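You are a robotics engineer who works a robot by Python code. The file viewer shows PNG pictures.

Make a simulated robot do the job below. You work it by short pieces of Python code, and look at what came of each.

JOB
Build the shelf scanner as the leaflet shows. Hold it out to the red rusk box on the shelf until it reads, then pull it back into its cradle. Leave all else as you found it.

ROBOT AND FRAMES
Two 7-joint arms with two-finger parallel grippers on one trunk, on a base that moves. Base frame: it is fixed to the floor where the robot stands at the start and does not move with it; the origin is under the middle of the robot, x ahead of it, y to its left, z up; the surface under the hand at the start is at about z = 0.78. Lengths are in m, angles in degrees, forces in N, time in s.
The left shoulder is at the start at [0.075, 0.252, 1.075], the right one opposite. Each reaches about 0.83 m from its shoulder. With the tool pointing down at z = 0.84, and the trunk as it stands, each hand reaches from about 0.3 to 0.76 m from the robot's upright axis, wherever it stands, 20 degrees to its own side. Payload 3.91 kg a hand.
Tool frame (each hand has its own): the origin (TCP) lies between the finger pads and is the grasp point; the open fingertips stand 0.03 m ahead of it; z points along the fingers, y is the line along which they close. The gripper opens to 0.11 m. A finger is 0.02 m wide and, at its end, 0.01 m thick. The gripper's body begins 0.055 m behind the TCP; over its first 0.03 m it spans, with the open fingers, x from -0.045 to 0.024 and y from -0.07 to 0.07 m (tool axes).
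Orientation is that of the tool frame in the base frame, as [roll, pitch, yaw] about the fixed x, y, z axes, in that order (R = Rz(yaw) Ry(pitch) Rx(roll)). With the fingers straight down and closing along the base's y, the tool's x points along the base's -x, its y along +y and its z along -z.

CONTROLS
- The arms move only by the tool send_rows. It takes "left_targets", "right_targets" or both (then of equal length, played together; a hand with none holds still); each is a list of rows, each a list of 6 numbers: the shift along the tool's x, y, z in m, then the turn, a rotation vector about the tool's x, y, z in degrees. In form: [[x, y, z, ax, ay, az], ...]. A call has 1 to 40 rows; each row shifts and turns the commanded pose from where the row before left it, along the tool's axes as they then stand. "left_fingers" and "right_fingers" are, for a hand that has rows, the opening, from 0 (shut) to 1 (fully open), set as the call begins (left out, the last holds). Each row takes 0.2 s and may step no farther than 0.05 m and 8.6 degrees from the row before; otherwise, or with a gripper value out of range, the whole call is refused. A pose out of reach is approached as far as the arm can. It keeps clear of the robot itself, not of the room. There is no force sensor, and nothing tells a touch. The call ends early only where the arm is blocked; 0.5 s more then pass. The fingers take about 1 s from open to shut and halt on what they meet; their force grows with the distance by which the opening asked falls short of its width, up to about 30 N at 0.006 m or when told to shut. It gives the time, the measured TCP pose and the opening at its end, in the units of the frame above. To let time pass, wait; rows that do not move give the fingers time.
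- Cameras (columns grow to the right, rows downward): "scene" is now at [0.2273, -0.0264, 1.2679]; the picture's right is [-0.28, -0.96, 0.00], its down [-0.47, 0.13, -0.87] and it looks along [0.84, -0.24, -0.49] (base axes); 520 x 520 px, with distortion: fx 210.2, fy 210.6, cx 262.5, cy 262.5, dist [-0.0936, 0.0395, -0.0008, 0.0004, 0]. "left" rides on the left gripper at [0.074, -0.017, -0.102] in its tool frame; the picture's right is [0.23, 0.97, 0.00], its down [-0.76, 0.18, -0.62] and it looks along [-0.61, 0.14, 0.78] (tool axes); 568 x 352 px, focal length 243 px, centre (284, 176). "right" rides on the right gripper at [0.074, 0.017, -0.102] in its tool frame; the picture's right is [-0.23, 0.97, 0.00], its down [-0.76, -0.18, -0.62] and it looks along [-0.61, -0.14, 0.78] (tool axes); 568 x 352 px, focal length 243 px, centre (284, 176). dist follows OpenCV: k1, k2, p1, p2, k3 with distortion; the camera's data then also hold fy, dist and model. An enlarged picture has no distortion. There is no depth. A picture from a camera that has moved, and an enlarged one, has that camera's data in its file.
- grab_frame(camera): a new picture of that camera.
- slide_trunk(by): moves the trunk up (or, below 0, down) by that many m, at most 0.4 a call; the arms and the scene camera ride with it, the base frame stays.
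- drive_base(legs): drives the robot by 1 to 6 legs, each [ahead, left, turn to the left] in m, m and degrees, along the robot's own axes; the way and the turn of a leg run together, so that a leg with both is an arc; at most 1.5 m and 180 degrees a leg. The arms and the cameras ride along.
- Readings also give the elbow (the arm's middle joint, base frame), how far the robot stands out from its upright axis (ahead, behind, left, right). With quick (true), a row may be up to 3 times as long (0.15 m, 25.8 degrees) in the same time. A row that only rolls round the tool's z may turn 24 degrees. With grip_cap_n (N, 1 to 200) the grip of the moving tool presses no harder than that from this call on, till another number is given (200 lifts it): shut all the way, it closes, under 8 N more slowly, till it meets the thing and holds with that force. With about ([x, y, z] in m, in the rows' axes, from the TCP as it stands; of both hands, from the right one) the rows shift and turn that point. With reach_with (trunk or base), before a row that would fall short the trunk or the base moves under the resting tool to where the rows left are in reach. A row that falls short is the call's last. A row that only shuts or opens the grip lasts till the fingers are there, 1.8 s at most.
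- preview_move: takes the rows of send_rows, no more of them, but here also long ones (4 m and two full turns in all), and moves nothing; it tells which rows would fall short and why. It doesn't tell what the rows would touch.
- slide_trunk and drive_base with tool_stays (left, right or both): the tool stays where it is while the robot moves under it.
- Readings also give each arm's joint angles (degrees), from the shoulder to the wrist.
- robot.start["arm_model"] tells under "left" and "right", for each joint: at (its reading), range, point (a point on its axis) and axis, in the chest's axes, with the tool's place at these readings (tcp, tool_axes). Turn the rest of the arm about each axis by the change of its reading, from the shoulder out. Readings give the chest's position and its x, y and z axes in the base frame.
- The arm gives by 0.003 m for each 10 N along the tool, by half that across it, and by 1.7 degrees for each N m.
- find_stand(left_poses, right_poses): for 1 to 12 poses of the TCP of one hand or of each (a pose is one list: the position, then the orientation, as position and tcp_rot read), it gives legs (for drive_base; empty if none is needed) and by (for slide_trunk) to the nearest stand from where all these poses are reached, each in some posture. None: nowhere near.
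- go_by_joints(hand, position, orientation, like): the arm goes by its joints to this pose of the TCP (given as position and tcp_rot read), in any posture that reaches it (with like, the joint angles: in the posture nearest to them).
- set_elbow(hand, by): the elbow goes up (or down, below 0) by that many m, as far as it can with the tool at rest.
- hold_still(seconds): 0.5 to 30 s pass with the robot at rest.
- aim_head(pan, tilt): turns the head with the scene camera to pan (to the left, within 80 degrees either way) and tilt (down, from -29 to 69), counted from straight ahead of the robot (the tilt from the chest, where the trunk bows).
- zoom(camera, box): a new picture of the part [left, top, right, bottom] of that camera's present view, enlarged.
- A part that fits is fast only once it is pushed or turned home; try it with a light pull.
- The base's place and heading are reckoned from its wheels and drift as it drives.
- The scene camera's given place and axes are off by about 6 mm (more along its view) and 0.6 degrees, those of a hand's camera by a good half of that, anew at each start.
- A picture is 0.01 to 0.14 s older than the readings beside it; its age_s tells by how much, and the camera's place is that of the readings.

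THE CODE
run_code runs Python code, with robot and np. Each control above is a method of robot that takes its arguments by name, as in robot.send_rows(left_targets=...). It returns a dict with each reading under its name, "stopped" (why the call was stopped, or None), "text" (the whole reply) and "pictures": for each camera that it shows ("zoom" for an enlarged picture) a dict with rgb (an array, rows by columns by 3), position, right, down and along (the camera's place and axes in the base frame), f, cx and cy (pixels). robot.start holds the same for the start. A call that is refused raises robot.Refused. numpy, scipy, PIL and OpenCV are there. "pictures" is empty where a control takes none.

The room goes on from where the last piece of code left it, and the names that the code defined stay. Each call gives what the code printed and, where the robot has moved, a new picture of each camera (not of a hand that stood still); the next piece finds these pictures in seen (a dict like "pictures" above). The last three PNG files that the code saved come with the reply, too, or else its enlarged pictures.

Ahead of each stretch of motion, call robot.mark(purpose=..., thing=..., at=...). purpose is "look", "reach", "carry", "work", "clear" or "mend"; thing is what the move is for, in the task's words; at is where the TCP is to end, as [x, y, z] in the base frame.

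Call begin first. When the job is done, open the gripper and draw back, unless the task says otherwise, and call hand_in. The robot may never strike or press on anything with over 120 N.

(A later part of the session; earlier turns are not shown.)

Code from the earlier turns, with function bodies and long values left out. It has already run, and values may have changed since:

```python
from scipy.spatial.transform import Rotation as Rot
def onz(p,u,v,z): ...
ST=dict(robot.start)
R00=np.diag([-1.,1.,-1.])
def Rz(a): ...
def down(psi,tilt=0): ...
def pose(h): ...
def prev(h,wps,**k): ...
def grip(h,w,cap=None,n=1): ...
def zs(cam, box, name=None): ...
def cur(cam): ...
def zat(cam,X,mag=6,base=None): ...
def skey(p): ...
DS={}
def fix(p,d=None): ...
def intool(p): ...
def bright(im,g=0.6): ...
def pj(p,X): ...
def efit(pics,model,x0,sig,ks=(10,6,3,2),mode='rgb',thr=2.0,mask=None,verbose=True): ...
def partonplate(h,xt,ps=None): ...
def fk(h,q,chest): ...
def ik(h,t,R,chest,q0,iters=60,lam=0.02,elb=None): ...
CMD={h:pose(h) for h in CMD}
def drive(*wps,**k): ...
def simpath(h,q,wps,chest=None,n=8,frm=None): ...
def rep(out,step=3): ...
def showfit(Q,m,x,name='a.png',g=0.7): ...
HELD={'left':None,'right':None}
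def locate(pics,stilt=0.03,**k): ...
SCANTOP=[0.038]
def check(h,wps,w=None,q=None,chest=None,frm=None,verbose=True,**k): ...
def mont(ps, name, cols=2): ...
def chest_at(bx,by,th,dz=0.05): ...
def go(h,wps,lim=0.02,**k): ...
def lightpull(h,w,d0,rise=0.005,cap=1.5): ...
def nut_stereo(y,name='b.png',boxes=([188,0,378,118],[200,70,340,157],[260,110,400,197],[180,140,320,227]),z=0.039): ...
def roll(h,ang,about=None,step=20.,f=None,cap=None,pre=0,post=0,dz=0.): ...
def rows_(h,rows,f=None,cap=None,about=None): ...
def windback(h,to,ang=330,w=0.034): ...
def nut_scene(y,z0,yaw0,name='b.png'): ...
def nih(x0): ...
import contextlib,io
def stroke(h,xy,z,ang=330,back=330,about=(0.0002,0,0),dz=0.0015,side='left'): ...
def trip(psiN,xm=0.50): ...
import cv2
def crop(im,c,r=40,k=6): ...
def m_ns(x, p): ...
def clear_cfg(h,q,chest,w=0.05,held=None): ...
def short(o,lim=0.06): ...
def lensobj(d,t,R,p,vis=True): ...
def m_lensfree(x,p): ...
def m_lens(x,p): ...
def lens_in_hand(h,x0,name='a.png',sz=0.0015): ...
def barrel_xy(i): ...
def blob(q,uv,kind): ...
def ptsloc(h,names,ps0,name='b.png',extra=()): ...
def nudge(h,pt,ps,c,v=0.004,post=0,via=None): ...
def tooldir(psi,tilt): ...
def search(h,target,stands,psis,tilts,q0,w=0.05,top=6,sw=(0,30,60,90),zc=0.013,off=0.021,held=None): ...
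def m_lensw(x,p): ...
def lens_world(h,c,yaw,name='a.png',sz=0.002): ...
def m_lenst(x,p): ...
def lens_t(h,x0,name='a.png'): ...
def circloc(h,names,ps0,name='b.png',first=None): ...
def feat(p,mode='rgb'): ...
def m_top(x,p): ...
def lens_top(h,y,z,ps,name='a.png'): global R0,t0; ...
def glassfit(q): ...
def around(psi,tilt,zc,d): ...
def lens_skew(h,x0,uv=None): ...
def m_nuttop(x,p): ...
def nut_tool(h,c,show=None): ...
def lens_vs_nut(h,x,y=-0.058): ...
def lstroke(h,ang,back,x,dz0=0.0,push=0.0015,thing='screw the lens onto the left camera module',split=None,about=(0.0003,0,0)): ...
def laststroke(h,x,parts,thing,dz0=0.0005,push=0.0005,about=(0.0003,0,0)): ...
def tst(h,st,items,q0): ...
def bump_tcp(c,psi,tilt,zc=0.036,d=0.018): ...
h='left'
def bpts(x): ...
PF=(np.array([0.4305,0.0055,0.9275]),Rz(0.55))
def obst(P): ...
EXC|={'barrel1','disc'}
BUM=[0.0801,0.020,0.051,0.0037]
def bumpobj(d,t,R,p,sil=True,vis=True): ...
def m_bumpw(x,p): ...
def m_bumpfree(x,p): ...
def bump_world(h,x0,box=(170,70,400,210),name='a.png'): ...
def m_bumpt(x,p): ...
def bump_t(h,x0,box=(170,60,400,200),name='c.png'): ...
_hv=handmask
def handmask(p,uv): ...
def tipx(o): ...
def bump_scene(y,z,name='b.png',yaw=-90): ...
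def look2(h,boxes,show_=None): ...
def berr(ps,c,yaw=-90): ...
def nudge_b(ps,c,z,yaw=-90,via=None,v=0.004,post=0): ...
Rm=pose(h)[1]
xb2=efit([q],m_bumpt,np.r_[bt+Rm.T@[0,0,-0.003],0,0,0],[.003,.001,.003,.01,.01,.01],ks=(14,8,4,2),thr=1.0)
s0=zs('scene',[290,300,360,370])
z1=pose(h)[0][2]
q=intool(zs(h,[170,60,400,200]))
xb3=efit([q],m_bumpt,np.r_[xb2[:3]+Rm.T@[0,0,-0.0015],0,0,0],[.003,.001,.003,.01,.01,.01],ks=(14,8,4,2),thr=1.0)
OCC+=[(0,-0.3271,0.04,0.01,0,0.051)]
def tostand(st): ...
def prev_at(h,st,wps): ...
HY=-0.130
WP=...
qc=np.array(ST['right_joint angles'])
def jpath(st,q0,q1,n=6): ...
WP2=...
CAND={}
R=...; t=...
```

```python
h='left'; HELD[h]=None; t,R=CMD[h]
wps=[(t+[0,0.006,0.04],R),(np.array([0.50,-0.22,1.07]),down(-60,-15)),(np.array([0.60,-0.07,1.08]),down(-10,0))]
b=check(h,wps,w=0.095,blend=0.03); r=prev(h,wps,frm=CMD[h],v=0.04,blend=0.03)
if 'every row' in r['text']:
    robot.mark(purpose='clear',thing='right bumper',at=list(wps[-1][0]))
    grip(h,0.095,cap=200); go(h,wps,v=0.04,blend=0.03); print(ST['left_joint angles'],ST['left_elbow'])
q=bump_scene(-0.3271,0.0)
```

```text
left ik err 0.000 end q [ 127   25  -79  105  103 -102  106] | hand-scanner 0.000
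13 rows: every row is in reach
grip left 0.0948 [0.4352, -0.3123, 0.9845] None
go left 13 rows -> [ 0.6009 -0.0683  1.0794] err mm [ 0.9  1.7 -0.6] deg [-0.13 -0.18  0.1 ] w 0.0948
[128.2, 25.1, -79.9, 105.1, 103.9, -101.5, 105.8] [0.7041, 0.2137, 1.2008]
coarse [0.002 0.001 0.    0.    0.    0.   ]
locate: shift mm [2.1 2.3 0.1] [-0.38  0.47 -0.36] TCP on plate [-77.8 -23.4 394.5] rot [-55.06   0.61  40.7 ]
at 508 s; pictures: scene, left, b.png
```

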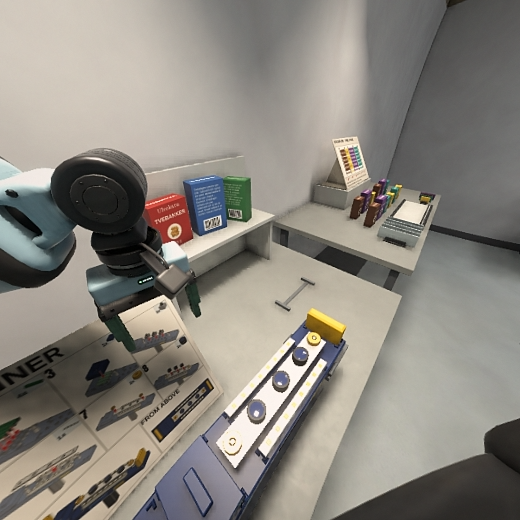

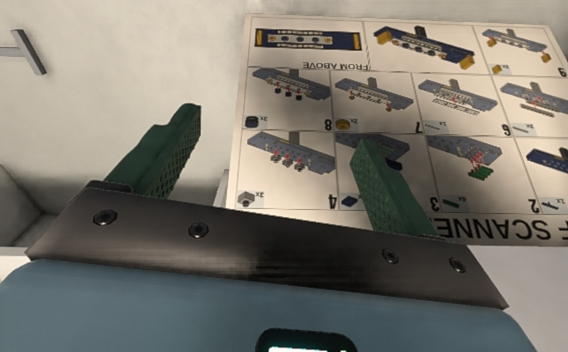

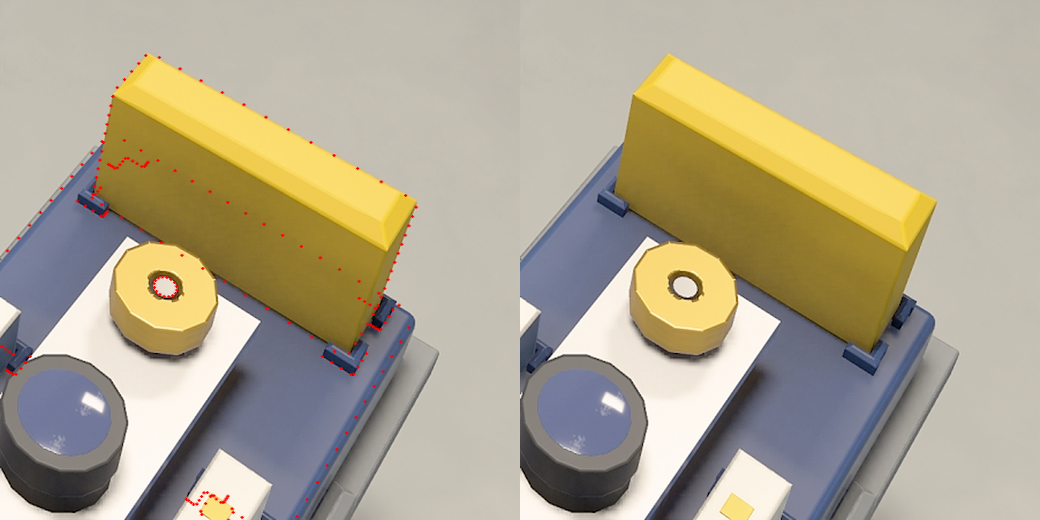

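```python
la=zs('left',[365,15,485,89]); lb=zs('left',[248,10,368,84])
mont([np.ascontiguousarray(bright(k['rgb'],0.7)[::-1,::-1]) for k in (la,lb)],'a.png')
def cart(st):
    x,y,th=st; f=lambda dx,dy,z:(np.array([x,y,0])+Rz(th)@[dx,dy,z])
    return [(f(0.33,-0.47,1.0),Rz(th)@down(100,25)),(f(0.37,-0.42,0.95),Rz(th)@down(140,50)),(f(0.38,-0.33,0.91),Rz(th)@down(165,72)),([0.335,HY,0.897],down(180,90))]
def simst(st,wps,q0,h='right'):
    ch=chest_at(*st,0.05); out=simpath(h,q0,[(np.array(t,float),R) for t,R in wps],chest=ch); return out
for st in [(-0.06,0.06,0),(-0.04,0.03,0),(-0.06,0.0,0),(-0.03,0.0,0),(-0.09,0.03,0),(-0.06,-0.03,10)]:
    print(st,prev_at('right',st,cart(st)+WP2)[:300].replace('\n',' | '))
rep(simst((-0.06,0.03,0),cart((-0.06,0.03,0))+WP2,qc),3)
```

```text
(-0.06, 0.06, 0) right hand would fall short: row 2, 3, 4, 5, 6, 7, 8, 10 (row 2: joint 4 at its end (1 is at the shoulder); short by 0.049 m and 28.0 degrees; no clear posture reaches the last pose from here; it does with the base 0.1 m ahead and 0.0 to the left; it does with the tool turned by [-16.0, -25.0, 0.0] 
(-0.04, 0.03, 0) right hand would fall short: row 2, 3, 4, 5, 6, 7, 8, 10 (row 2: joint 4 at its end (1 is at the shoulder); short by 0.049 m and 28.0 degrees; no clear posture reaches the last pose from here; it does with the base 0.1 m ahead and 0.0 to the left; it does with the tool turned by [6.0, -29.0, -2.0] d
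(-0.06, 0.0, 0) right hand would fall short: row 2, 3, 4, 5, 6, 7, 8, 10 (row 2: joint 4 at its end (1 is at the shoulder); short by 0.049 m and 28.0 degrees; no clear posture reaches the last pose from here; it does with the base 0.1 m ahead and 0.0 to the left; it does with the tool turned by [6.0, -29.0, -2.0] d
(-0.03, 0.0, 0) right hand would fall short: row 2, 3, 4, 5, 6, 7, 8 (row 2: joint 4 at its end (1 is at the shoulder); short by 0.049 m and 28.0 degrees; another posture of the arm reaches the last pose; with reach_with the robot looks for a place from which the rows are in reach)
(-0.09, 0.03, 0) right hand would fall short: row 2, 3, 4, 5, 6, 7, 10 (row 2: joint 4 at its end (1 is at the shoulder); short by 0.049 m and 28.0 degrees; no clear posture reaches the last pose from here; it does with the base 0.2 m ahead and 0.0 to the left; with reach_with the robot looks for a place from which 
(-0.06, -0.03, 10) right hand would fall short: row 2, 3, 4, 5, 6, 7, 8 (row 2: joint 4 at its end (1 is at the shoulder); short by 0.049 m and 28.0 degrees; another posture of the arm reaches the last pose; with reach_with the robot looks for a place from which the rows are in reach)
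[ 0.221 -0.45   1.024] e0.000 clr 0.598 [ 136  102  -90  134   92 -113  -36] elb [-0.035 -0.554  1.12 ]
[ 0.252 -0.442  1.008] e0.000 clr 0.554 [ 133   95  -94  136   81 -111  -51] elb [ 0.002 -0.556  1.132]
[ 0.279 -0.427  0.987] e0.000 clr 0.532 [ 129   91  -98  142   65 -107  -63] elb [ 0.025 -0.555  1.134]
[ 0.299 -0.402  0.963] e0.041 clr 0.512 [119  86 -99 143  45 -98 -73] elb [ 0.052 -0.552  1.13 ]
[ 0.314 -0.357  0.935] e0.065 clr 0.516 [ 103   79 -105  143    9  -91  -72] elb [ 0.089 -0.543  1.103]
[ 0.321 -0.289  0.911] e0.049 clr 0.578 [  85   70 -112  143  -35  -93  -70] elb [ 0.113 -0.526  1.05 ]
[ 0.329 -0.201  0.902] e0.010 clr 0.585 [  78   55 -109  143  -46 -102  -79] elb [ 0.162 -0.479  0.992]
[ 0.366 -0.131  0.897] e0.000 clr 0.549 [  80   43 -108  134  -49  -99  -81] elb [ 0.205 -0.43   0.968]
[ 0.432 -0.134  0.932] e0.000 clr 0.481 [  88   45 -100  131  -33  -91  -82] elb [ 0.224 -0.436  1.005]
[ 0.473 -0.159  1.002] e0.000 clr 0.414 [104  50 -86 133  17 -84 -95] elb [ 0.232 -0.459  1.084]
[ 0.513 -0.185  1.066] e0.000 clr 0.370 [ 118   48  -77  114   60  -85 -115] elb [ 0.246 -0.45   1.145]
[ 0.547 -0.205  1.102] e0.000 clr 0.337 [ 125   38  -76   84   83  -98 -134] elb [ 0.28  -0.402  1.18 ]
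[ 0.6   -0.218  1.117] e0.000 clr 0.302 [ 130   15  -80   33   87 -110 -162] elb [ 0.321 -0.28   1.215]
[ 0.63  -0.218  1.115] e0.028 clr 0.291 [ 132    7  -87   15   90 -108 -171] elb [ 0.325 -0.232  1.22 ]
at 508 s; pictures: scene, a.png
```

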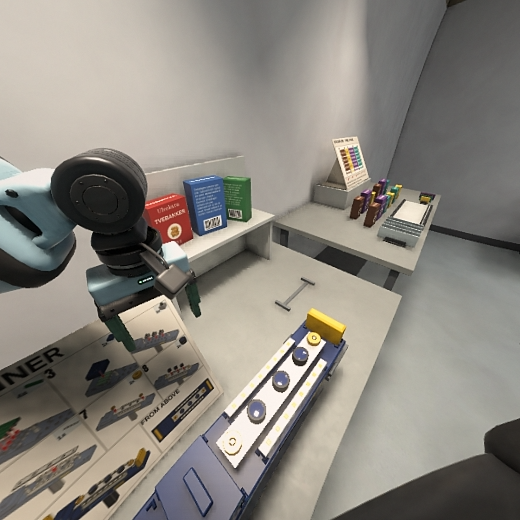

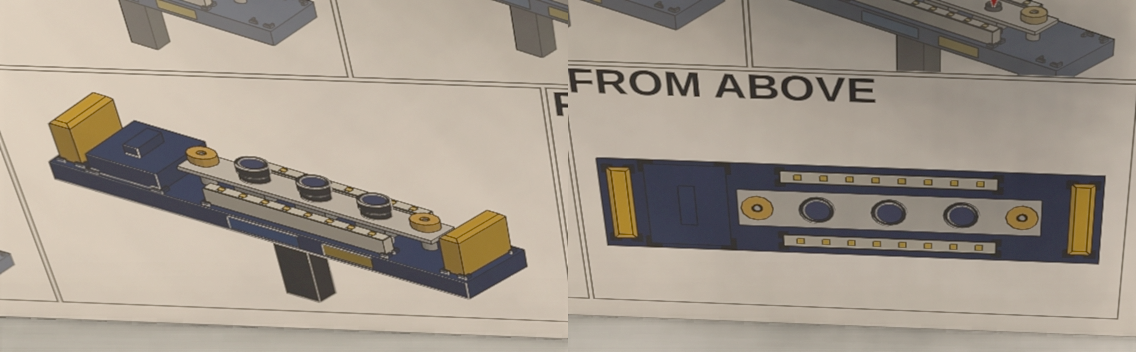

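```python
def cart(st):
    x,y,th=st; f=lambda dx,dy,z:(np.array([x,y,0])+Rz(th)@[dx,dy,z])
    return [(f(0.35,-0.54,1.0),Rz(th)@down(100,18)),(f(0.41,-0.56,0.95),Rz(th)@down(145,45)),(f(0.41,-0.52,0.89),Rz(th)@down(178,80)),([0.315,-0.37,0.875],down(180,88)),([0.315,-0.2,0.885],down(180,90)),([0.33,HY,0.897],down(180,90))]
WP2=[([0.423,HY,0.897],down(180,90)),([0.425,HY,0.92],down(180,90)),([0.46,-0.15,0.98],down(180,72)),([0.52,-0.19,1.08],down(180,35)),([0.56,-0.218,1.12],down(180,0)),([0.60,-0.218,1.115],down(180,-5))]
back=WP2[-2::-1]+[([0.33,HY,0.897],down(180,90))]
for st in [(-0.06,0.06,0),(-0.04,0.03,0),(-0.06,0.0,0),(-0.03,0.0,0),(-0.09,0.03,0),(-0.06,-0.03,10),(-0.03,-0.05,10),(-0.02,-0.05,0)]:
    print(st,prev_at('right',st,cart(st)+WP2+back)[:250].replace('\n',' | '))
rep(simst((-0.04,0.0,0),cart((-0.04,0.0,0))+WP2+back,qc),4)
mont([np.zeros((8,8,3),np.uint8)],'a.png')
```

```text
(-0.06, 0.06, 0) every row is in reach
(-0.04, 0.03, 0) every row is in reach
(-0.06, 0.0, 0) every row is in reach
(-0.03, 0.0, 0) every row is in reach
(-0.09, 0.03, 0) right hand would fall short: row 12 (row 12: joint 7 at its end (1 is at the shoulder); short by 0.019 m and 2.0 degrees; another posture of the arm reaches the last pose; with reach_with the robot looks for a place from which the rows are in reach)
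(-0.06, -0.03, 10) every row is in reach
(-0.03, -0.05, 10) right hand would fall short: row 5 (row 5: joint 4 at its end (1 is at the shoulder); short by 0.106 m and 1.0 degrees; another posture of the arm reaches the last pose; with reach_with the robot looks for a place from which the rows are in reach)
(-0.02, -0.05, 0) every row is in reach
[ 0.265 -0.516  1.018] e0.000 clr 0.601 [ 136  101  -92  126   87 -110  -52] elb [-0.012 -0.584  1.121]
[ 0.317 -0.541  0.992] e0.000 clr 0.568 [ 131   97  -96  124   72 -100  -82] elb [ 0.01  -0.586  1.127]
[ 0.353 -0.553  0.963] e0.000 clr 0.575 [ 126  102 -102  129   50  -78 -101] elb [-0.019 -0.583  1.12 ]
[ 0.37  -0.544  0.927] e0.000 clr 0.620 [ 123  110 -117  130   16  -44 -101] elb [-0.065 -0.574  1.11 ]
[ 0.365 -0.509  0.893] e0.000 clr 0.674 [ 140  117 -146  122  -65  -22  -50] elb [-0.096 -0.555  1.058]
[ 0.325 -0.397  0.878] e0.000 clr 0.662 [ 108   91 -146  134  -70  -69  -48] elb [ 0.027 -0.585  1.108]
[ 0.315 -0.278  0.88 ] e0.000 clr 0.630 [  95   62 -141  141  -62 -101  -63] elb [ 0.174 -0.536  1.046]
[ 0.324 -0.16   0.892] e0.000 clr 0.560 [  83   38 -123  139  -55 -114  -80] elb [ 0.243 -0.439  0.966]
[ 0.424 -0.13   0.908] e0.000 clr 0.486 [  90   36 -112  128  -38 -102  -77] elb [ 0.273 -0.423  0.995]
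[ 0.475 -0.16   1.006] e0.000 clr 0.411 [108  45 -89 135  19 -90 -91] elb [ 0.275 -0.467  1.096]
[ 0.526 -0.194  1.084] e0.000 clr 0.358 [ 123   42  -78  108   72  -91 -117] elb [ 0.285 -0.455  1.168]
[ 0.567 -0.217  1.117] e0.000 clr 0.317 [ 129   26  -78   64   93 -110 -141] elb [ 0.325 -0.374  1.203]
[ 0.54  -0.204  1.1  ] e0.000 clr 0.342 [ 126   37  -78   92   84  -98 -127] elb [ 0.299 -0.431  1.185]
[ 0.497 -0.175  1.042] e0.000 clr 0.384 [118  46 -85 127  46 -86 -99] elb [ 0.273 -0.472  1.142]
[ 0.444 -0.141  0.952] e0.000 clr 0.457 [ 100   39 -107  135  -18  -98  -79] elb [ 0.283 -0.442  1.047]
[ 0.36  -0.13   0.897] e0.000 clr 0.515 [  88   33 -120  134  -45 -113  -78] elb [ 0.273 -0.41   0.979]
[ 0.33  -0.13   0.897] e0.000 clr 0.546 [  80   34 -117  137  -53 -114  -84] elb [ 0.249 -0.414  0.949]
at 508 s; pictures: scene, a.png
```

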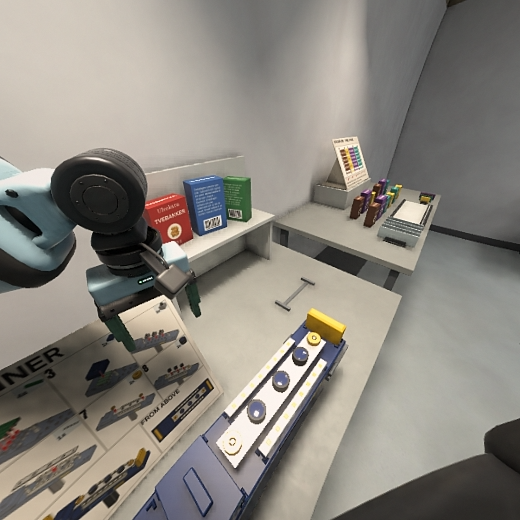

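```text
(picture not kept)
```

```python
robot.mark(purpose='reach',thing='near bumper',at=[0.41,0.08,1.08])
drive((-0.03,0.0,0)); print(pose('left')[0],pose('right')[0],ST['chest position'])
EXC|={'bumpR'}
Sa=[zat('scene',PF[0]+PF[1]@c,mag=7) for c in([0,-0.30,0.01],[0,-0.12,0.02],[0,-0.02,0.01],[0,-0.21,0.01])]; locate(Sa,sp=0.007,stilt=0.03,syaw=0.8,rebase=True,show_=[0,1,2,3])
```

```text
drive [[-0.187, -0.172, 33.3]] -> [-0.0317, 0.0024, -0.2] None []
[0.4075 0.0709 1.0788] [ 0.2148 -0.4847  1.0428] [0.0137, 0.0026, 1.1426]
coarse [0.002 0.    0.    0.    0.    0.   ]
plate now [0.4338 0.0052 0.9275] yaw 0.51
locate: shift mm [0.  0.  1.1] [ 0. -0.  0.] TCP on plate [-262.7  -26.1  395.4] rot [-55.06   0.03  74.15]
at 510 s; pictures: scene, right, left, a.png
```

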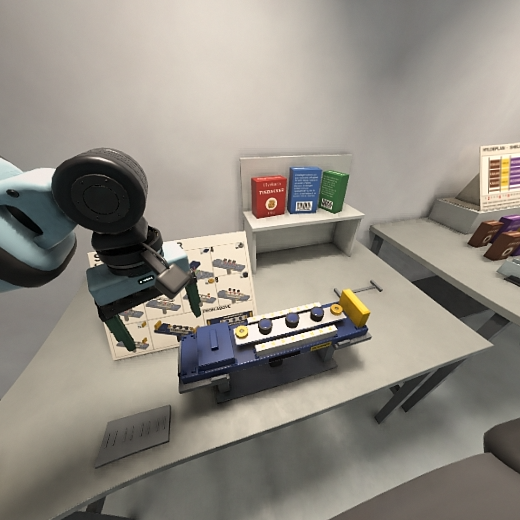

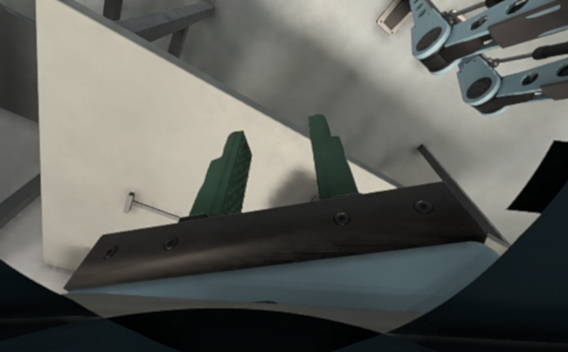

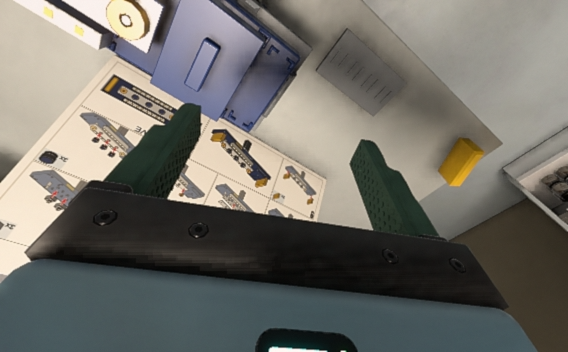

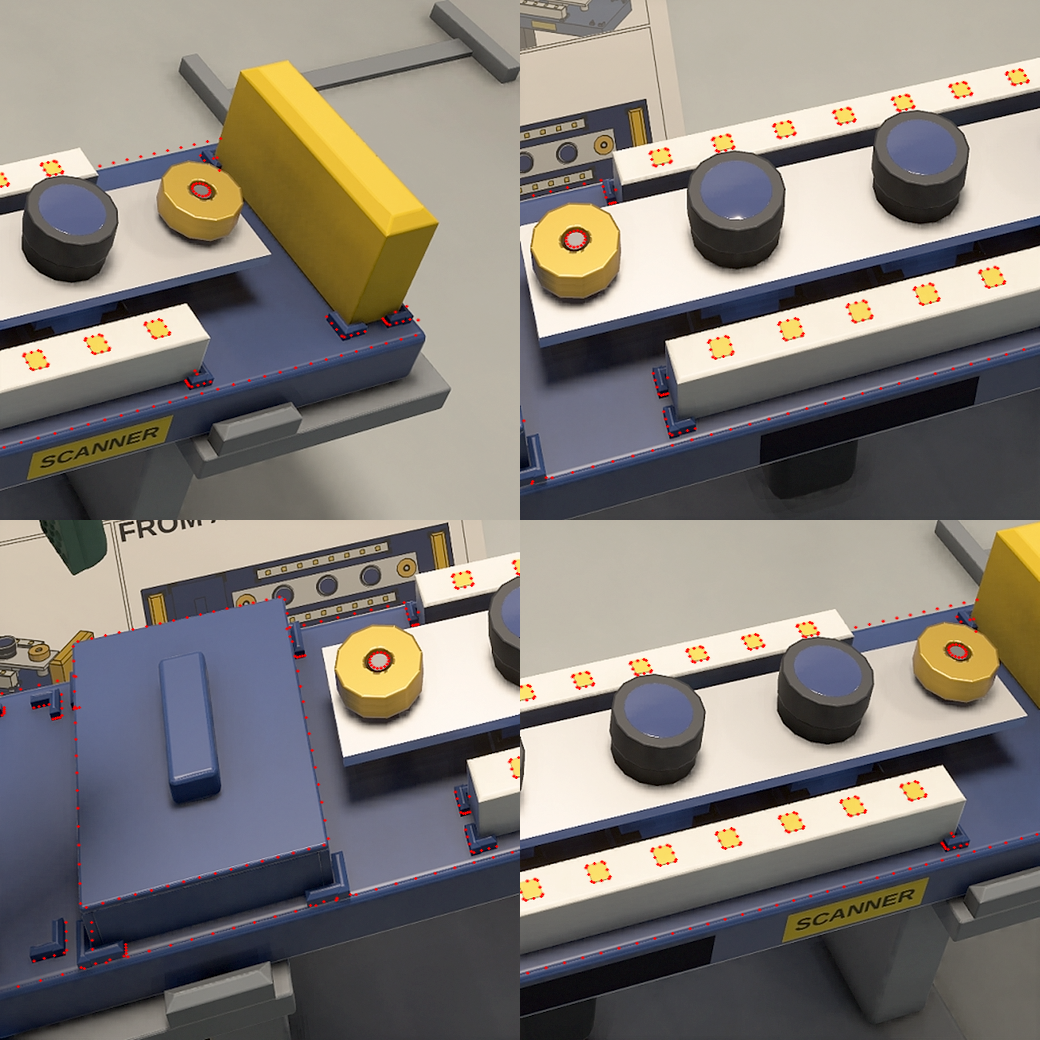

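```python
h='left'; f=cur(h); print(onz(f,462,160,0.805))
qa=fix(zs(h,[410,128,520,196])); c=onz(f,462,161,0.8035); best=None
for yaw in (-62-15,-62,-62+15):
    with contextlib.redirect_stdout(io.StringIO()) as ff: x=efit([qa],m_bumpw,[c[0],c[1],0.778,np.radians(yaw)],[.006,.006,.002,.2],ks=(40,25,12,6,3,2),thr=1.0)
    s=ff.getvalue().split(); sc=int(s[2])/float(s[5]); print(sc,x)
    if best is None or sc>best[0]: best=(sc,x)
xA=best[1]; showfit([qa],m_bumpw,xA,'a.png',g=0.7)
```

```text
[0.3592 0.4506 0.805 ]
563.6363636363636 [ 0.3689  0.4604  0.7764 -1.0557]
620.0 [ 0.3689  0.4604  0.7764 -1.0557]
620.0 [ 0.3689  0.4604  0.7764 -1.0557]
at 510 s; pictures: a.png
```

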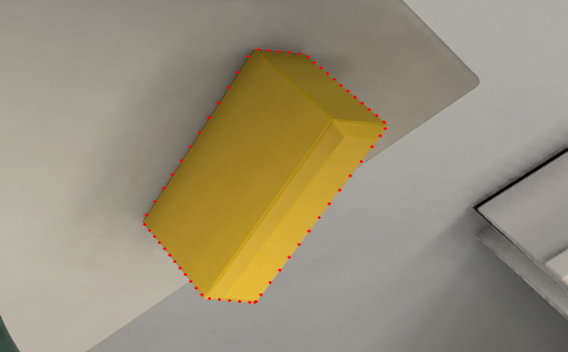

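```python
BAc=np.array([0.368,0.459,0.778]); Ra=down(29.5); gA=BAc+[0,0,0.058]
wps=[(np.array([0.39,0.28,1.04]),down(26)),(gA+[0,-0.01,0.09],Ra),(gA+[0,0,0.035],Ra)]
check(h,wps,w=0.06,blend=0.05); r=prev(h,wps+[(gA,Ra)],frm=CMD[h],v=0.045,blend=0.05)
if 'every row' in r['text']:
    robot.mark(purpose='reach',thing='near bumper',at=list(gA))
    go(h,wps,v=0.045,blend=0.05,f=0.045)
    q=fix(zs(h,[200,60,370,200])); x=efit([q],m_bumpw,[BAc[0],BAc[1],0.778,xA[3]],[.004,.004,.002,.05],ks=(20,12,6,3,2),thr=1.0); showfit([q],m_bumpw,x,'a.png',g=0.7)
```

```text
left ik err 0.000 end q [105  85 -91 114  84 -79  59] | hand-scanner 0.056, hand-table 0.059
13 rows: every row is in reach
go left 12 rows -> [0.3686 0.4586 0.8712] err mm [ 0.6 -0.4  0.2] deg [-0.1   0.17 -0.1 ] w 0.0451
efit n 42 med px 0.11 x [ 0.3683  0.4585  0.7786 -1.0568]
at 514 s; pictures: scene, left, a.png
```

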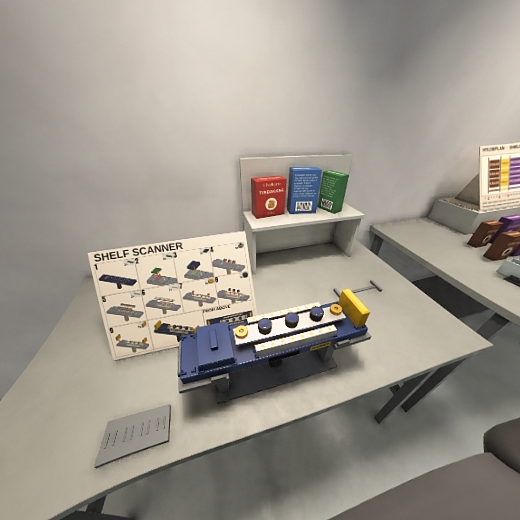

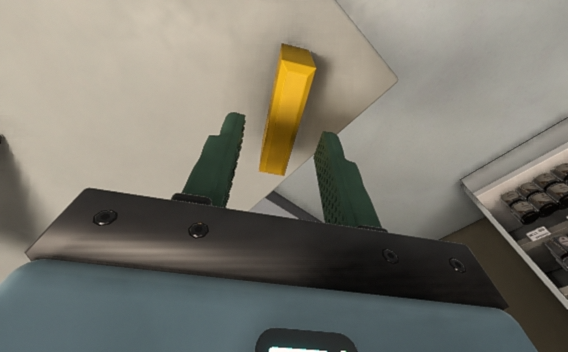

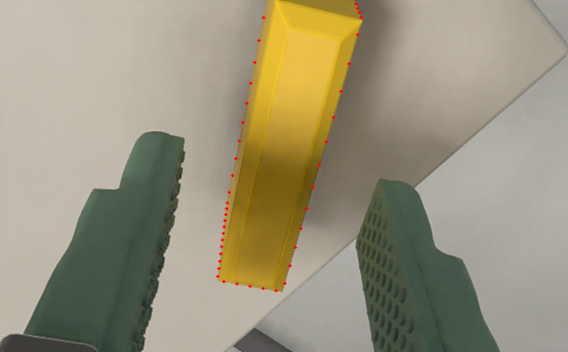

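```python
gA=x[:3]+[0,0,0.0575]; go(h,[(gA+(CMD[h][0]-pose(h)[0])*0.7,Ra)],v=0.015); grip(h,0.0,cap=200)
Qa=[fix(zs(h,b)) for b in([215,35,365,128],[205,110,355,203])]
x=efit(Qa,m_bumpw,x,[.002,.002,.002,.03],ks=(10,6,3,2),thr=1.0); showfit(Qa,m_bumpw,x,'a.png',g=0.7)
p,R=pose(h); Rbt=R.T@Rz(np.degrees(x[3])); bt=R.T@(x[:3]-p); print(bt,Rot.from_matrix(Rbt@Rz(90)@R00).as_rotvec(degrees=True))
HELD[h]=([(0,0,0.01,0.04,0,0.051)],bt,Rbt)
SLc=np.array([0,0.0551,0]); Rs=PF[1]@Rz(-90)@Rbt.T; ts=PF[0]+PF[1]@(SLc+[0,0,0.012])-Rs@bt; t,R=CMD[h]
wps=[(t+[0,0,0.05],R),(np.array([0.39,0.30,1.02]),down(18)),(ts+[0,0.03,0.055],Rs),(ts+[0,0,0.03],Rs),(ts,Rs)]
b=check(h,wps[:-2],w=0.02,blend=0.04); r=prev(h,wps,frm=CMD[h],v=0.045,blend=0.03)
```

```text
go left 4 rows -> [0.3679 0.4617 0.8372] err mm [0.  2.9 1.3] deg [-0.1   0.17 -0.1 ] w 0.0451
grip left 0.0188 [0.3674, 0.4618, 0.8375] None
efit n 22 med px 0.55 x [ 0.3692  0.4581  0.7788 -1.0641]
[ 0.     -0.0041  0.0587] [-0.0006 -0.2     0.3688]
left ik err 0.000 end q [ 122   27  -77  103   98 -104   78] | hand-scanner 0.015, hand-table 0.022
14 rows: every row is in reach
at 516 s; pictures: scene, left, a.png
```

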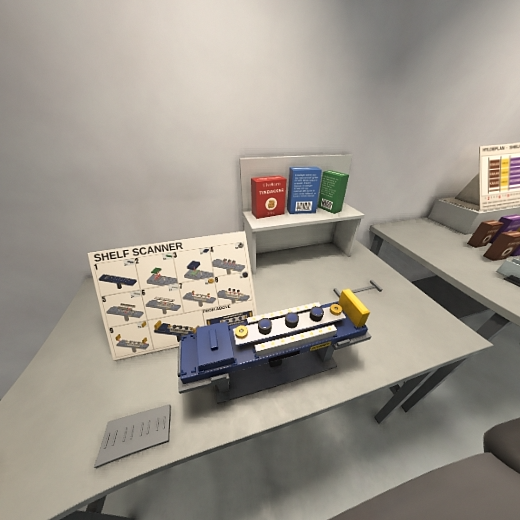

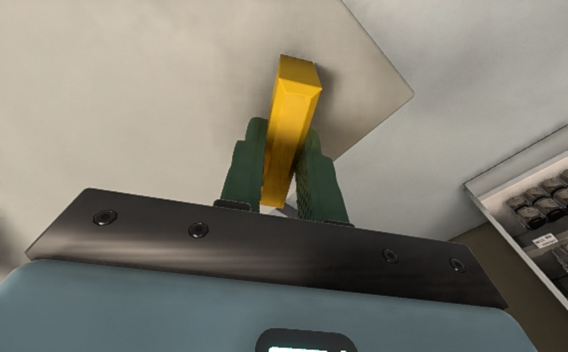

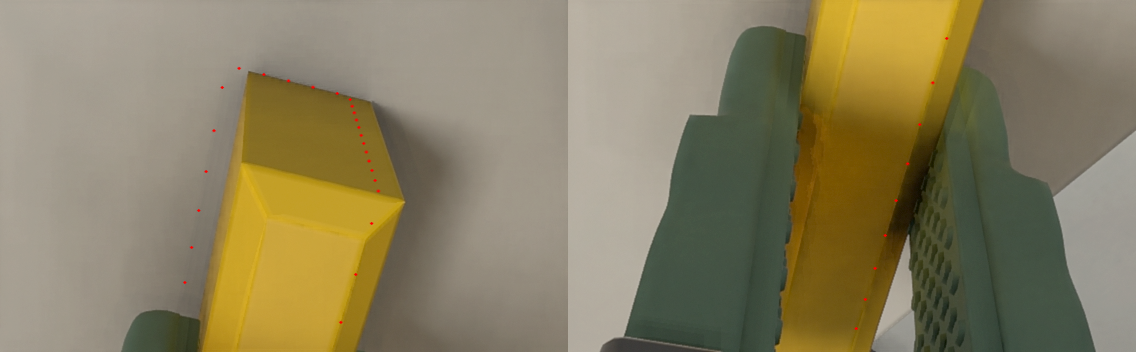

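```python
Rbt=R00@Rz(-90); Rbt=np.linalg.inv(down(0))@Rz(-90)
def m_bumpt2(x,p):
    M=bumpobj(BUM,x[:3],Rot.from_rotvec(x[3:6]).as_matrix()@Rbt,p,sil=False,vis=False); base=intool(curL); uv=pj(base,M[0])
    return M[0],M[1],M[2]&((uv[:,1]<112)|((uv[:,1]>195)&(uv[:,1]<208)))
curL=cur(h); Qt=[intool(zs(h,b)) for b in([240,45,350,113],[225,150,335,218])]
xbt=efit(Qt,m_bumpt2,[0,0,0.0587,0,0,0],[.002,.0005,.001,.01,.01,.01],ks=(10,6,3,2),thr=1.0); showfit(Qt,m_bumpt2,xbt,'a.png',g=0.8)
```

```text
efit n 69 med px 0.30 x [-0.0002  0.0003  0.0574 -0.0078 -0.0056  0.0006]
at 516 s; pictures: a.png
```

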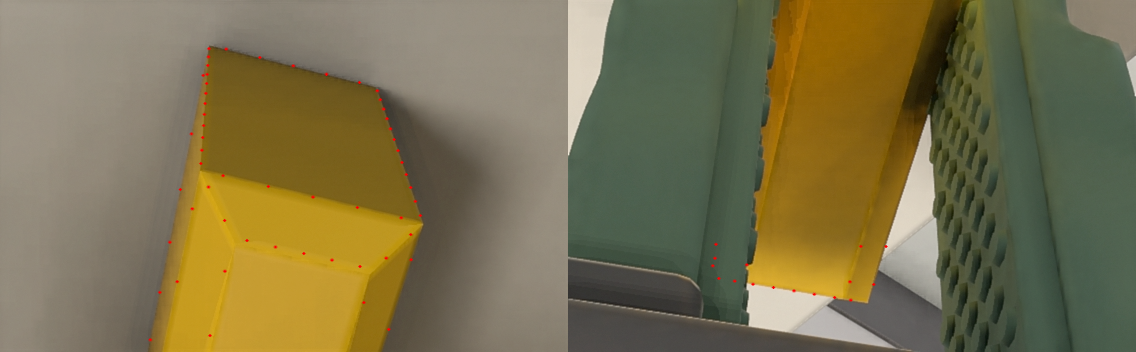

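```python
bt=np.array([-0.0002,0.0002,0.0576]); HELD[h]=([(0,0,0.01,0.04,0,0.051)],bt,Rbt)
Rs=PF[1]@Rz(-90)@Rbt.T; ts=PF[0]+PF[1]@(SLc+[0,0.001,0.030])-Rs@bt; t,R=CMD[h]
wps=[(t+[0,0,0.05],R),(np.array([0.39,0.30,1.02]),down(18)),(ts+[0,0.04,0.03],Rs),(ts,Rs)]
b=check(h,wps[:-1],w=0.02,blend=0.03)
robot.mark(purpose='carry',thing='bumper to the left end of the scanner',at=list(ts))
go(h,wps,v=0.045,blend=0.03); print(partonplate(h,bt,pose(h)))
def handmask(p,uv):
    k=_hv(p,uv)
    if p.get('cam')=='left' and HELD['left'] is not None:
        q=intool(p); M=bumpobj(BUM,bt,Rbt,q,sil=False,vis=False); hull=cv2.convexHull(pj(q,M[0]).astype(np.float32))
        k=k&np.array([cv2.pointPolygonTest(hull,(float(a),float(b)),True)<-6 for a,b in uv],bool)
    return k
BLX=([215,15,355,102],[120,0,280,99],[140,70,280,157],[30,0,190,99],[60,90,220,189])
P,ps=look2(h,BLX,show_=[0,1,2,3]); e,a=berr(ps,SLc); q=bump_scene(0.0551,partonplate(h,bt,ps)/1000)
```

```text
left ik err 0.000 end q [ 121   28  -77  104   97 -103   78] | hand-scanner 0.009, hand-table 0.022
go left 13 rows -> [0.4324 0.0633 1.0144] err mm [-0.7  2.2 -0.7] deg [0.2  0.   0.19] w 0.0188
[-0.73 58.49 29.3 ]
coarse [ 0.      0.001   0.      0.      0.     -0.0087]
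locate: shift mm [ 0.2 -2.3 -1.6] [-0.    0.    0.19] TCP on plate [-0.6 55.9 84.9] rot [0.16 0.04 0.37]
bumper off seat [-0.45  1.17 27.33] turned [0.16 0.04 0.37]
coarse [-0.001  0.     0.     0.     0.     0.   ]
locate: shift mm [ 0.3 -0.2  0.6] [-0.02 -0.01  0.04] TCP on plate [-263.9  -27.2  396.2] rot [-55.09   0.01  74.2 ]
at 519 s; pictures: scene, left, a.png, b.png
```

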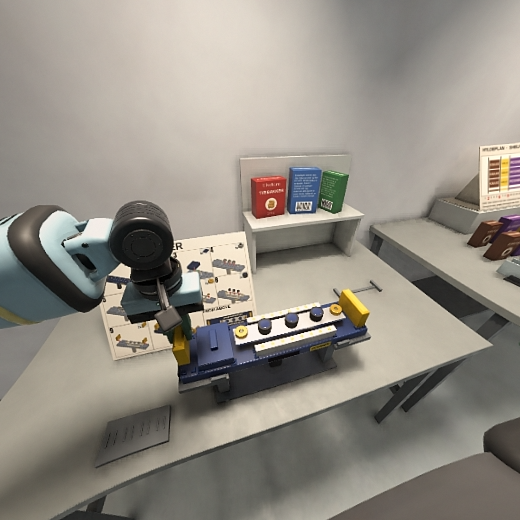

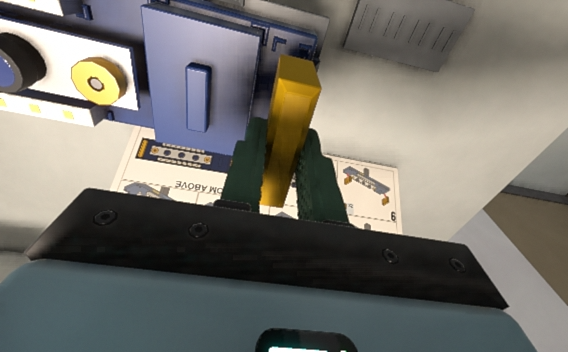

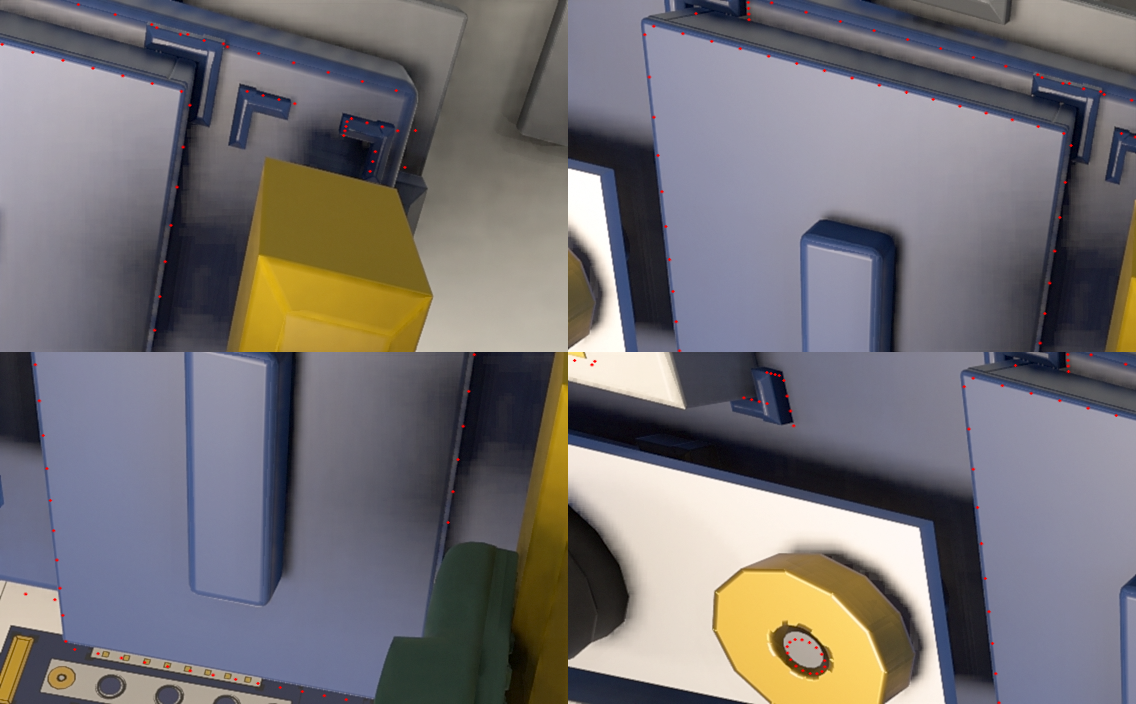

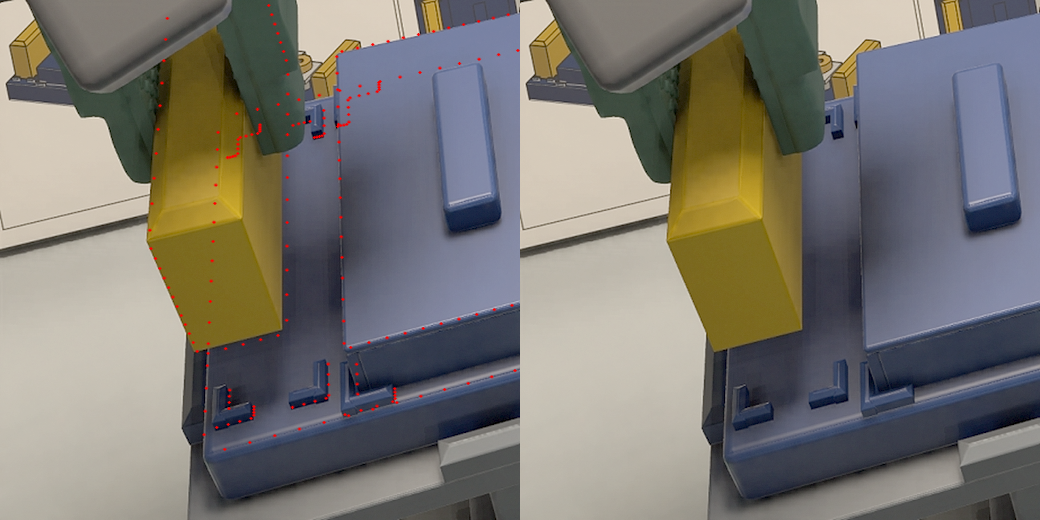

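```python
t,R=CMD[h]; go(h,[(t+[-0.0002,-0.002,-0.019],Rz(-0.3)@R)],v=0.007)
def look3(h,boxes,x0,show_=None):
    P=[zs(h,b) for b in boxes]; DS.pop(skey(P[0]),None); locate(P,sp=0.003,syaw=0.5,stilt=0.01,verbose=False,ks=(20,12,7,4,2)); return P,locate(P,sp=0.003,syaw=0.5,stilt=0.01,ks=(8,4,2),show_=show_)
P,ps=look3(h,BLX,None,show_=[0,1,2,3]); e,a=berr(ps,SLc); q=bump_scene(0.0551,partonplate(h,bt,ps)/1000)
```

```text
go left 4 rows -> [0.431  0.06   0.9963] err mm [-1.9  0.9  0.2] deg [ 0.3   0.   -0.01] w 0.0188
locate: shift mm [ 0.2 -0.4 -0.3] [-0.  -0.   0.6] TCP on plate [-1.  53.5 68.1] rot [ 0.21 -0.02  0.29]
bumper off seat [-0.83 -1.22 10.54] turned [ 0.21 -0.02  0.29]
coarse [-0.001  0.     0.     0.     0.     0.   ]
locate: shift mm [0.2 0.1 0.8] [-0.03  0.    0.05] TCP on plate [-263.9  -26.9  396.4] rot [-55.09   0.03  74.21]
at 520 s; pictures: scene, left, a.png, b.png
```

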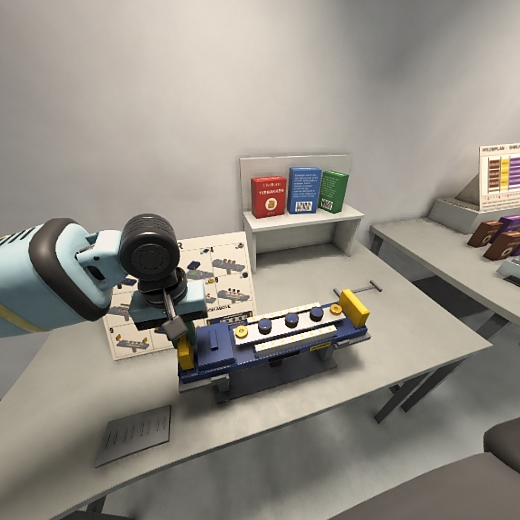

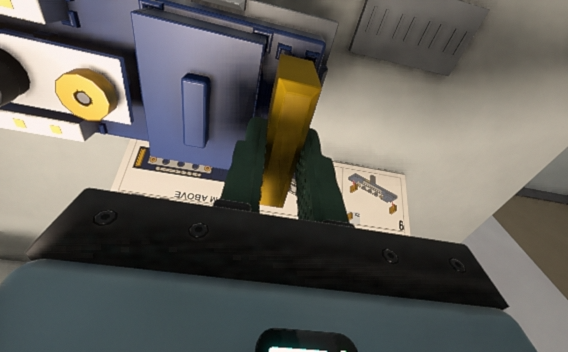

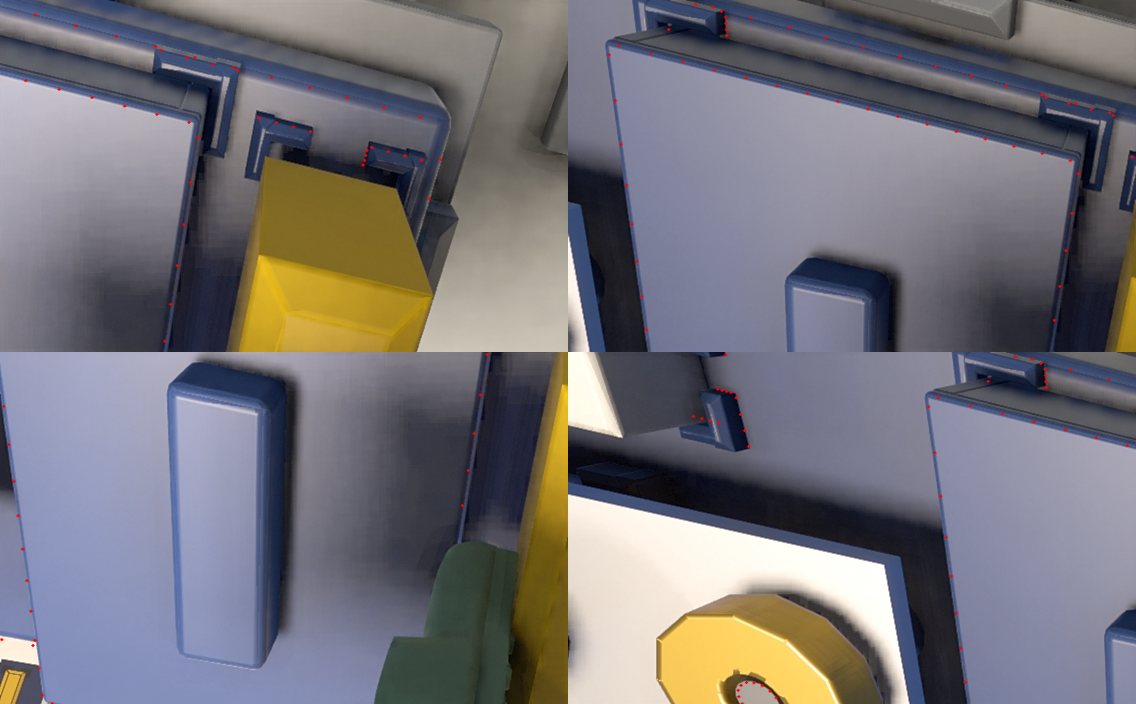

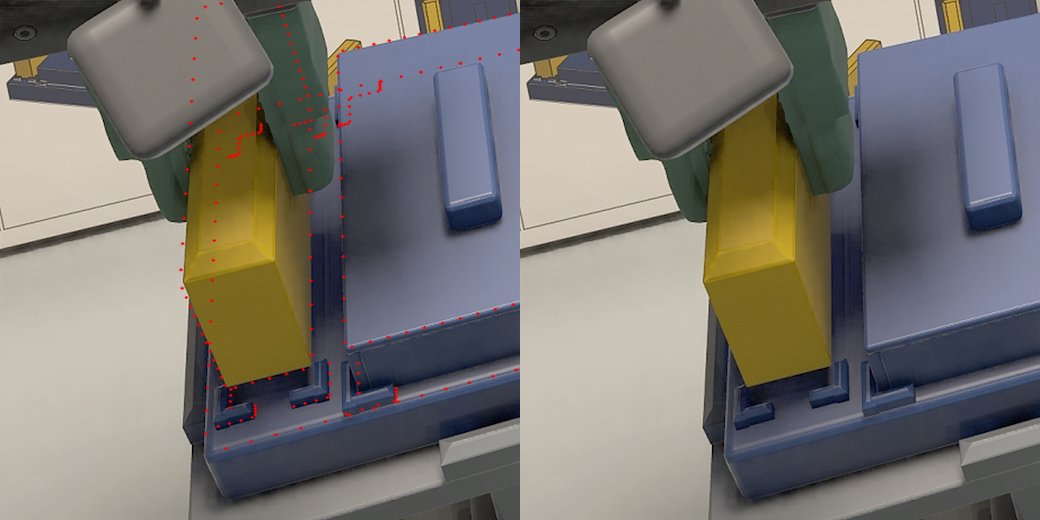

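```python
robot.mark(purpose='work',thing='press the bumper into the left seat',at=list(CMD[h][0]-[0,0,0.0105]))
t,R=CMD[h]; R2=Rz(-0.15)@R
go(h,[(t+[0.0006,0.001,-0.003],R2),(t+[0.0006,0.001,-0.0105-0.008],R2)],v=0.0035,blend=0.001,post=1)
Qt=[intool(zs(h,b)) for b in([240,45,350,113],[225,150,335,218])]; xbt=efit(Qt,m_bumpt2,np.r_[bt,0,0,0],[.002,.0005,.002,.01,.01,.01],ks=(10,6,3,2),thr=1.0)
P,ps=look3(h,BLX,None,show_=[0,1]); e,a=berr(ps,SLc); q=bump_scene(0.0551,0.0)
```

```text
go left 8 rows -> [0.4319 0.062  0.9861] err mm [-1.6  1.9  8.5] deg [0.2  0.   0.14] w 0.0188
efit n 70 med px 0.40 x [-0.0001  0.0001  0.0572 -0.0025 -0.005   0.0012]
locate: shift mm [-0.4 -1.1 -0.3] [-0.   -0.    0.42] TCP on plate [-1.2 54.9 57.7] rot [ 0.13 -0.03  0.12]
bumper off seat [-0.92  0.12  0.08] turned [ 0.13 -0.03  0.12]
coarse [-0.001  0.     0.     0.     0.     0.   ]
locate: shift mm [3.5 1.8 2.7] [-0.19  0.48 -0.08] TCP on plate [-262.1  -25.   398.4] rot [-54.74   0.3   74.08]
at 521 s; pictures: scene, left, a.png, b.png
```

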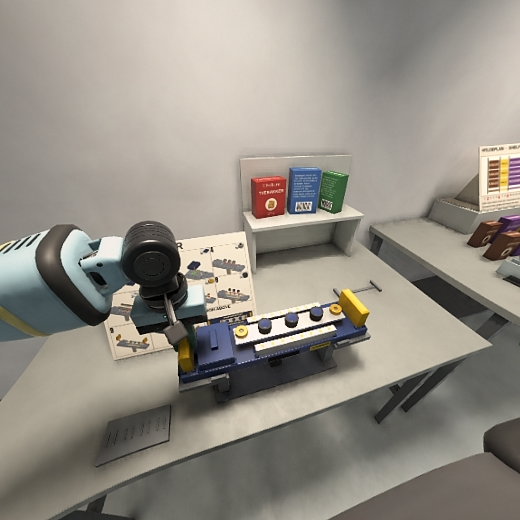

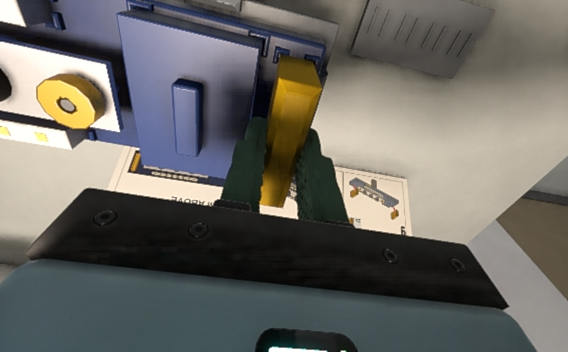

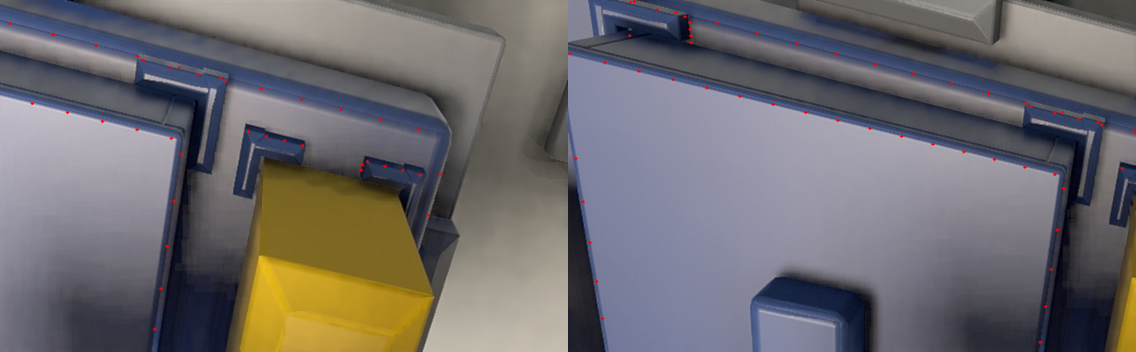

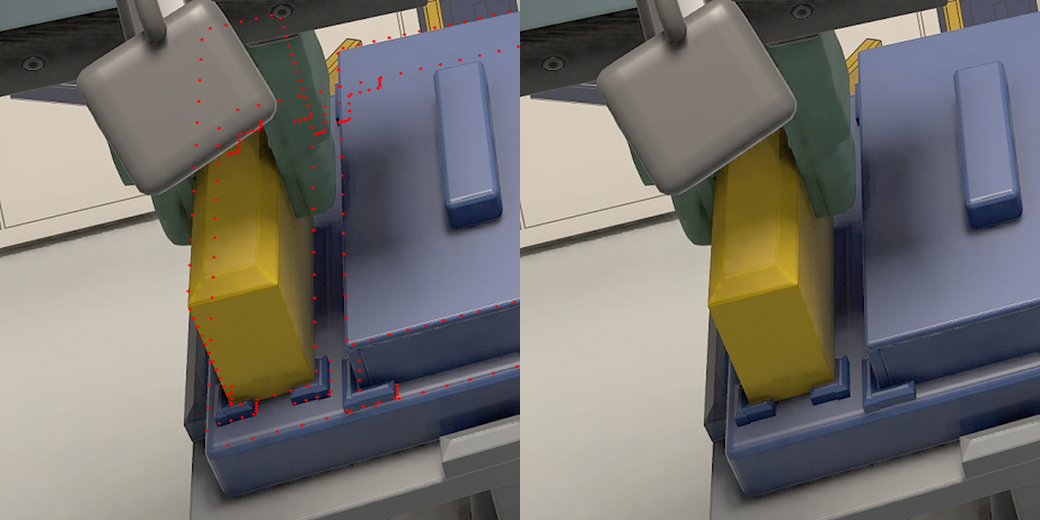

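```python
robot.mark(purpose='work',thing='try the bumper with a light pull',at=list(CMD[h][0]+[0,0,0.016]))
z0=pose(h)[0][2]; lightpull(h,0.0188,0.008,rise=0.008)
Qt=[intool(zs(h,b)) for b in([240,40,350,108],[225,140,335,208])]; xb2=efit(Qt,m_bumpt2,np.r_[bt+[0,0,0.006],0,0,0],[.002,.0005,.004,.01,.01,.01],ks=(20,10,6,3,2),thr=1.0); showfit(Qt,m_bumpt2,xb2,'a.png')
print('rose %.1f slid %.1f'%((pose(h)[0][2]-z0)*1000,(xb2[2]-xbt[2])*1000)); q=bump_scene(0.0551,0.0)
```

```text
go left 1 rows -> [0.4319 0.062  0.9861] err mm [-1.6  1.9  0.5] deg [0.2  0.   0.14] w 0.0188
go left 5 rows -> [0.4332 0.0618 0.9942] err mm [-0.3  1.7  0.6] deg [-0.1  -0.1   0.14] w 0.0196
efit n 67 med px 0.48 x [ 0.0011 -0.      0.0618 -0.      0.0138 -0.0003]
rose 8.1 slid 4.6
coarse [-0.001  0.     0.     0.     0.     0.   ]
locate: shift mm [0.2 0.3 0.8] [-0.02  0.    0.02] TCP on plate [-263.7  -26.6  396.1] rot [-55.09   0.03  74.18]
at 524 s; pictures: scene, left, a.png, b.png
```

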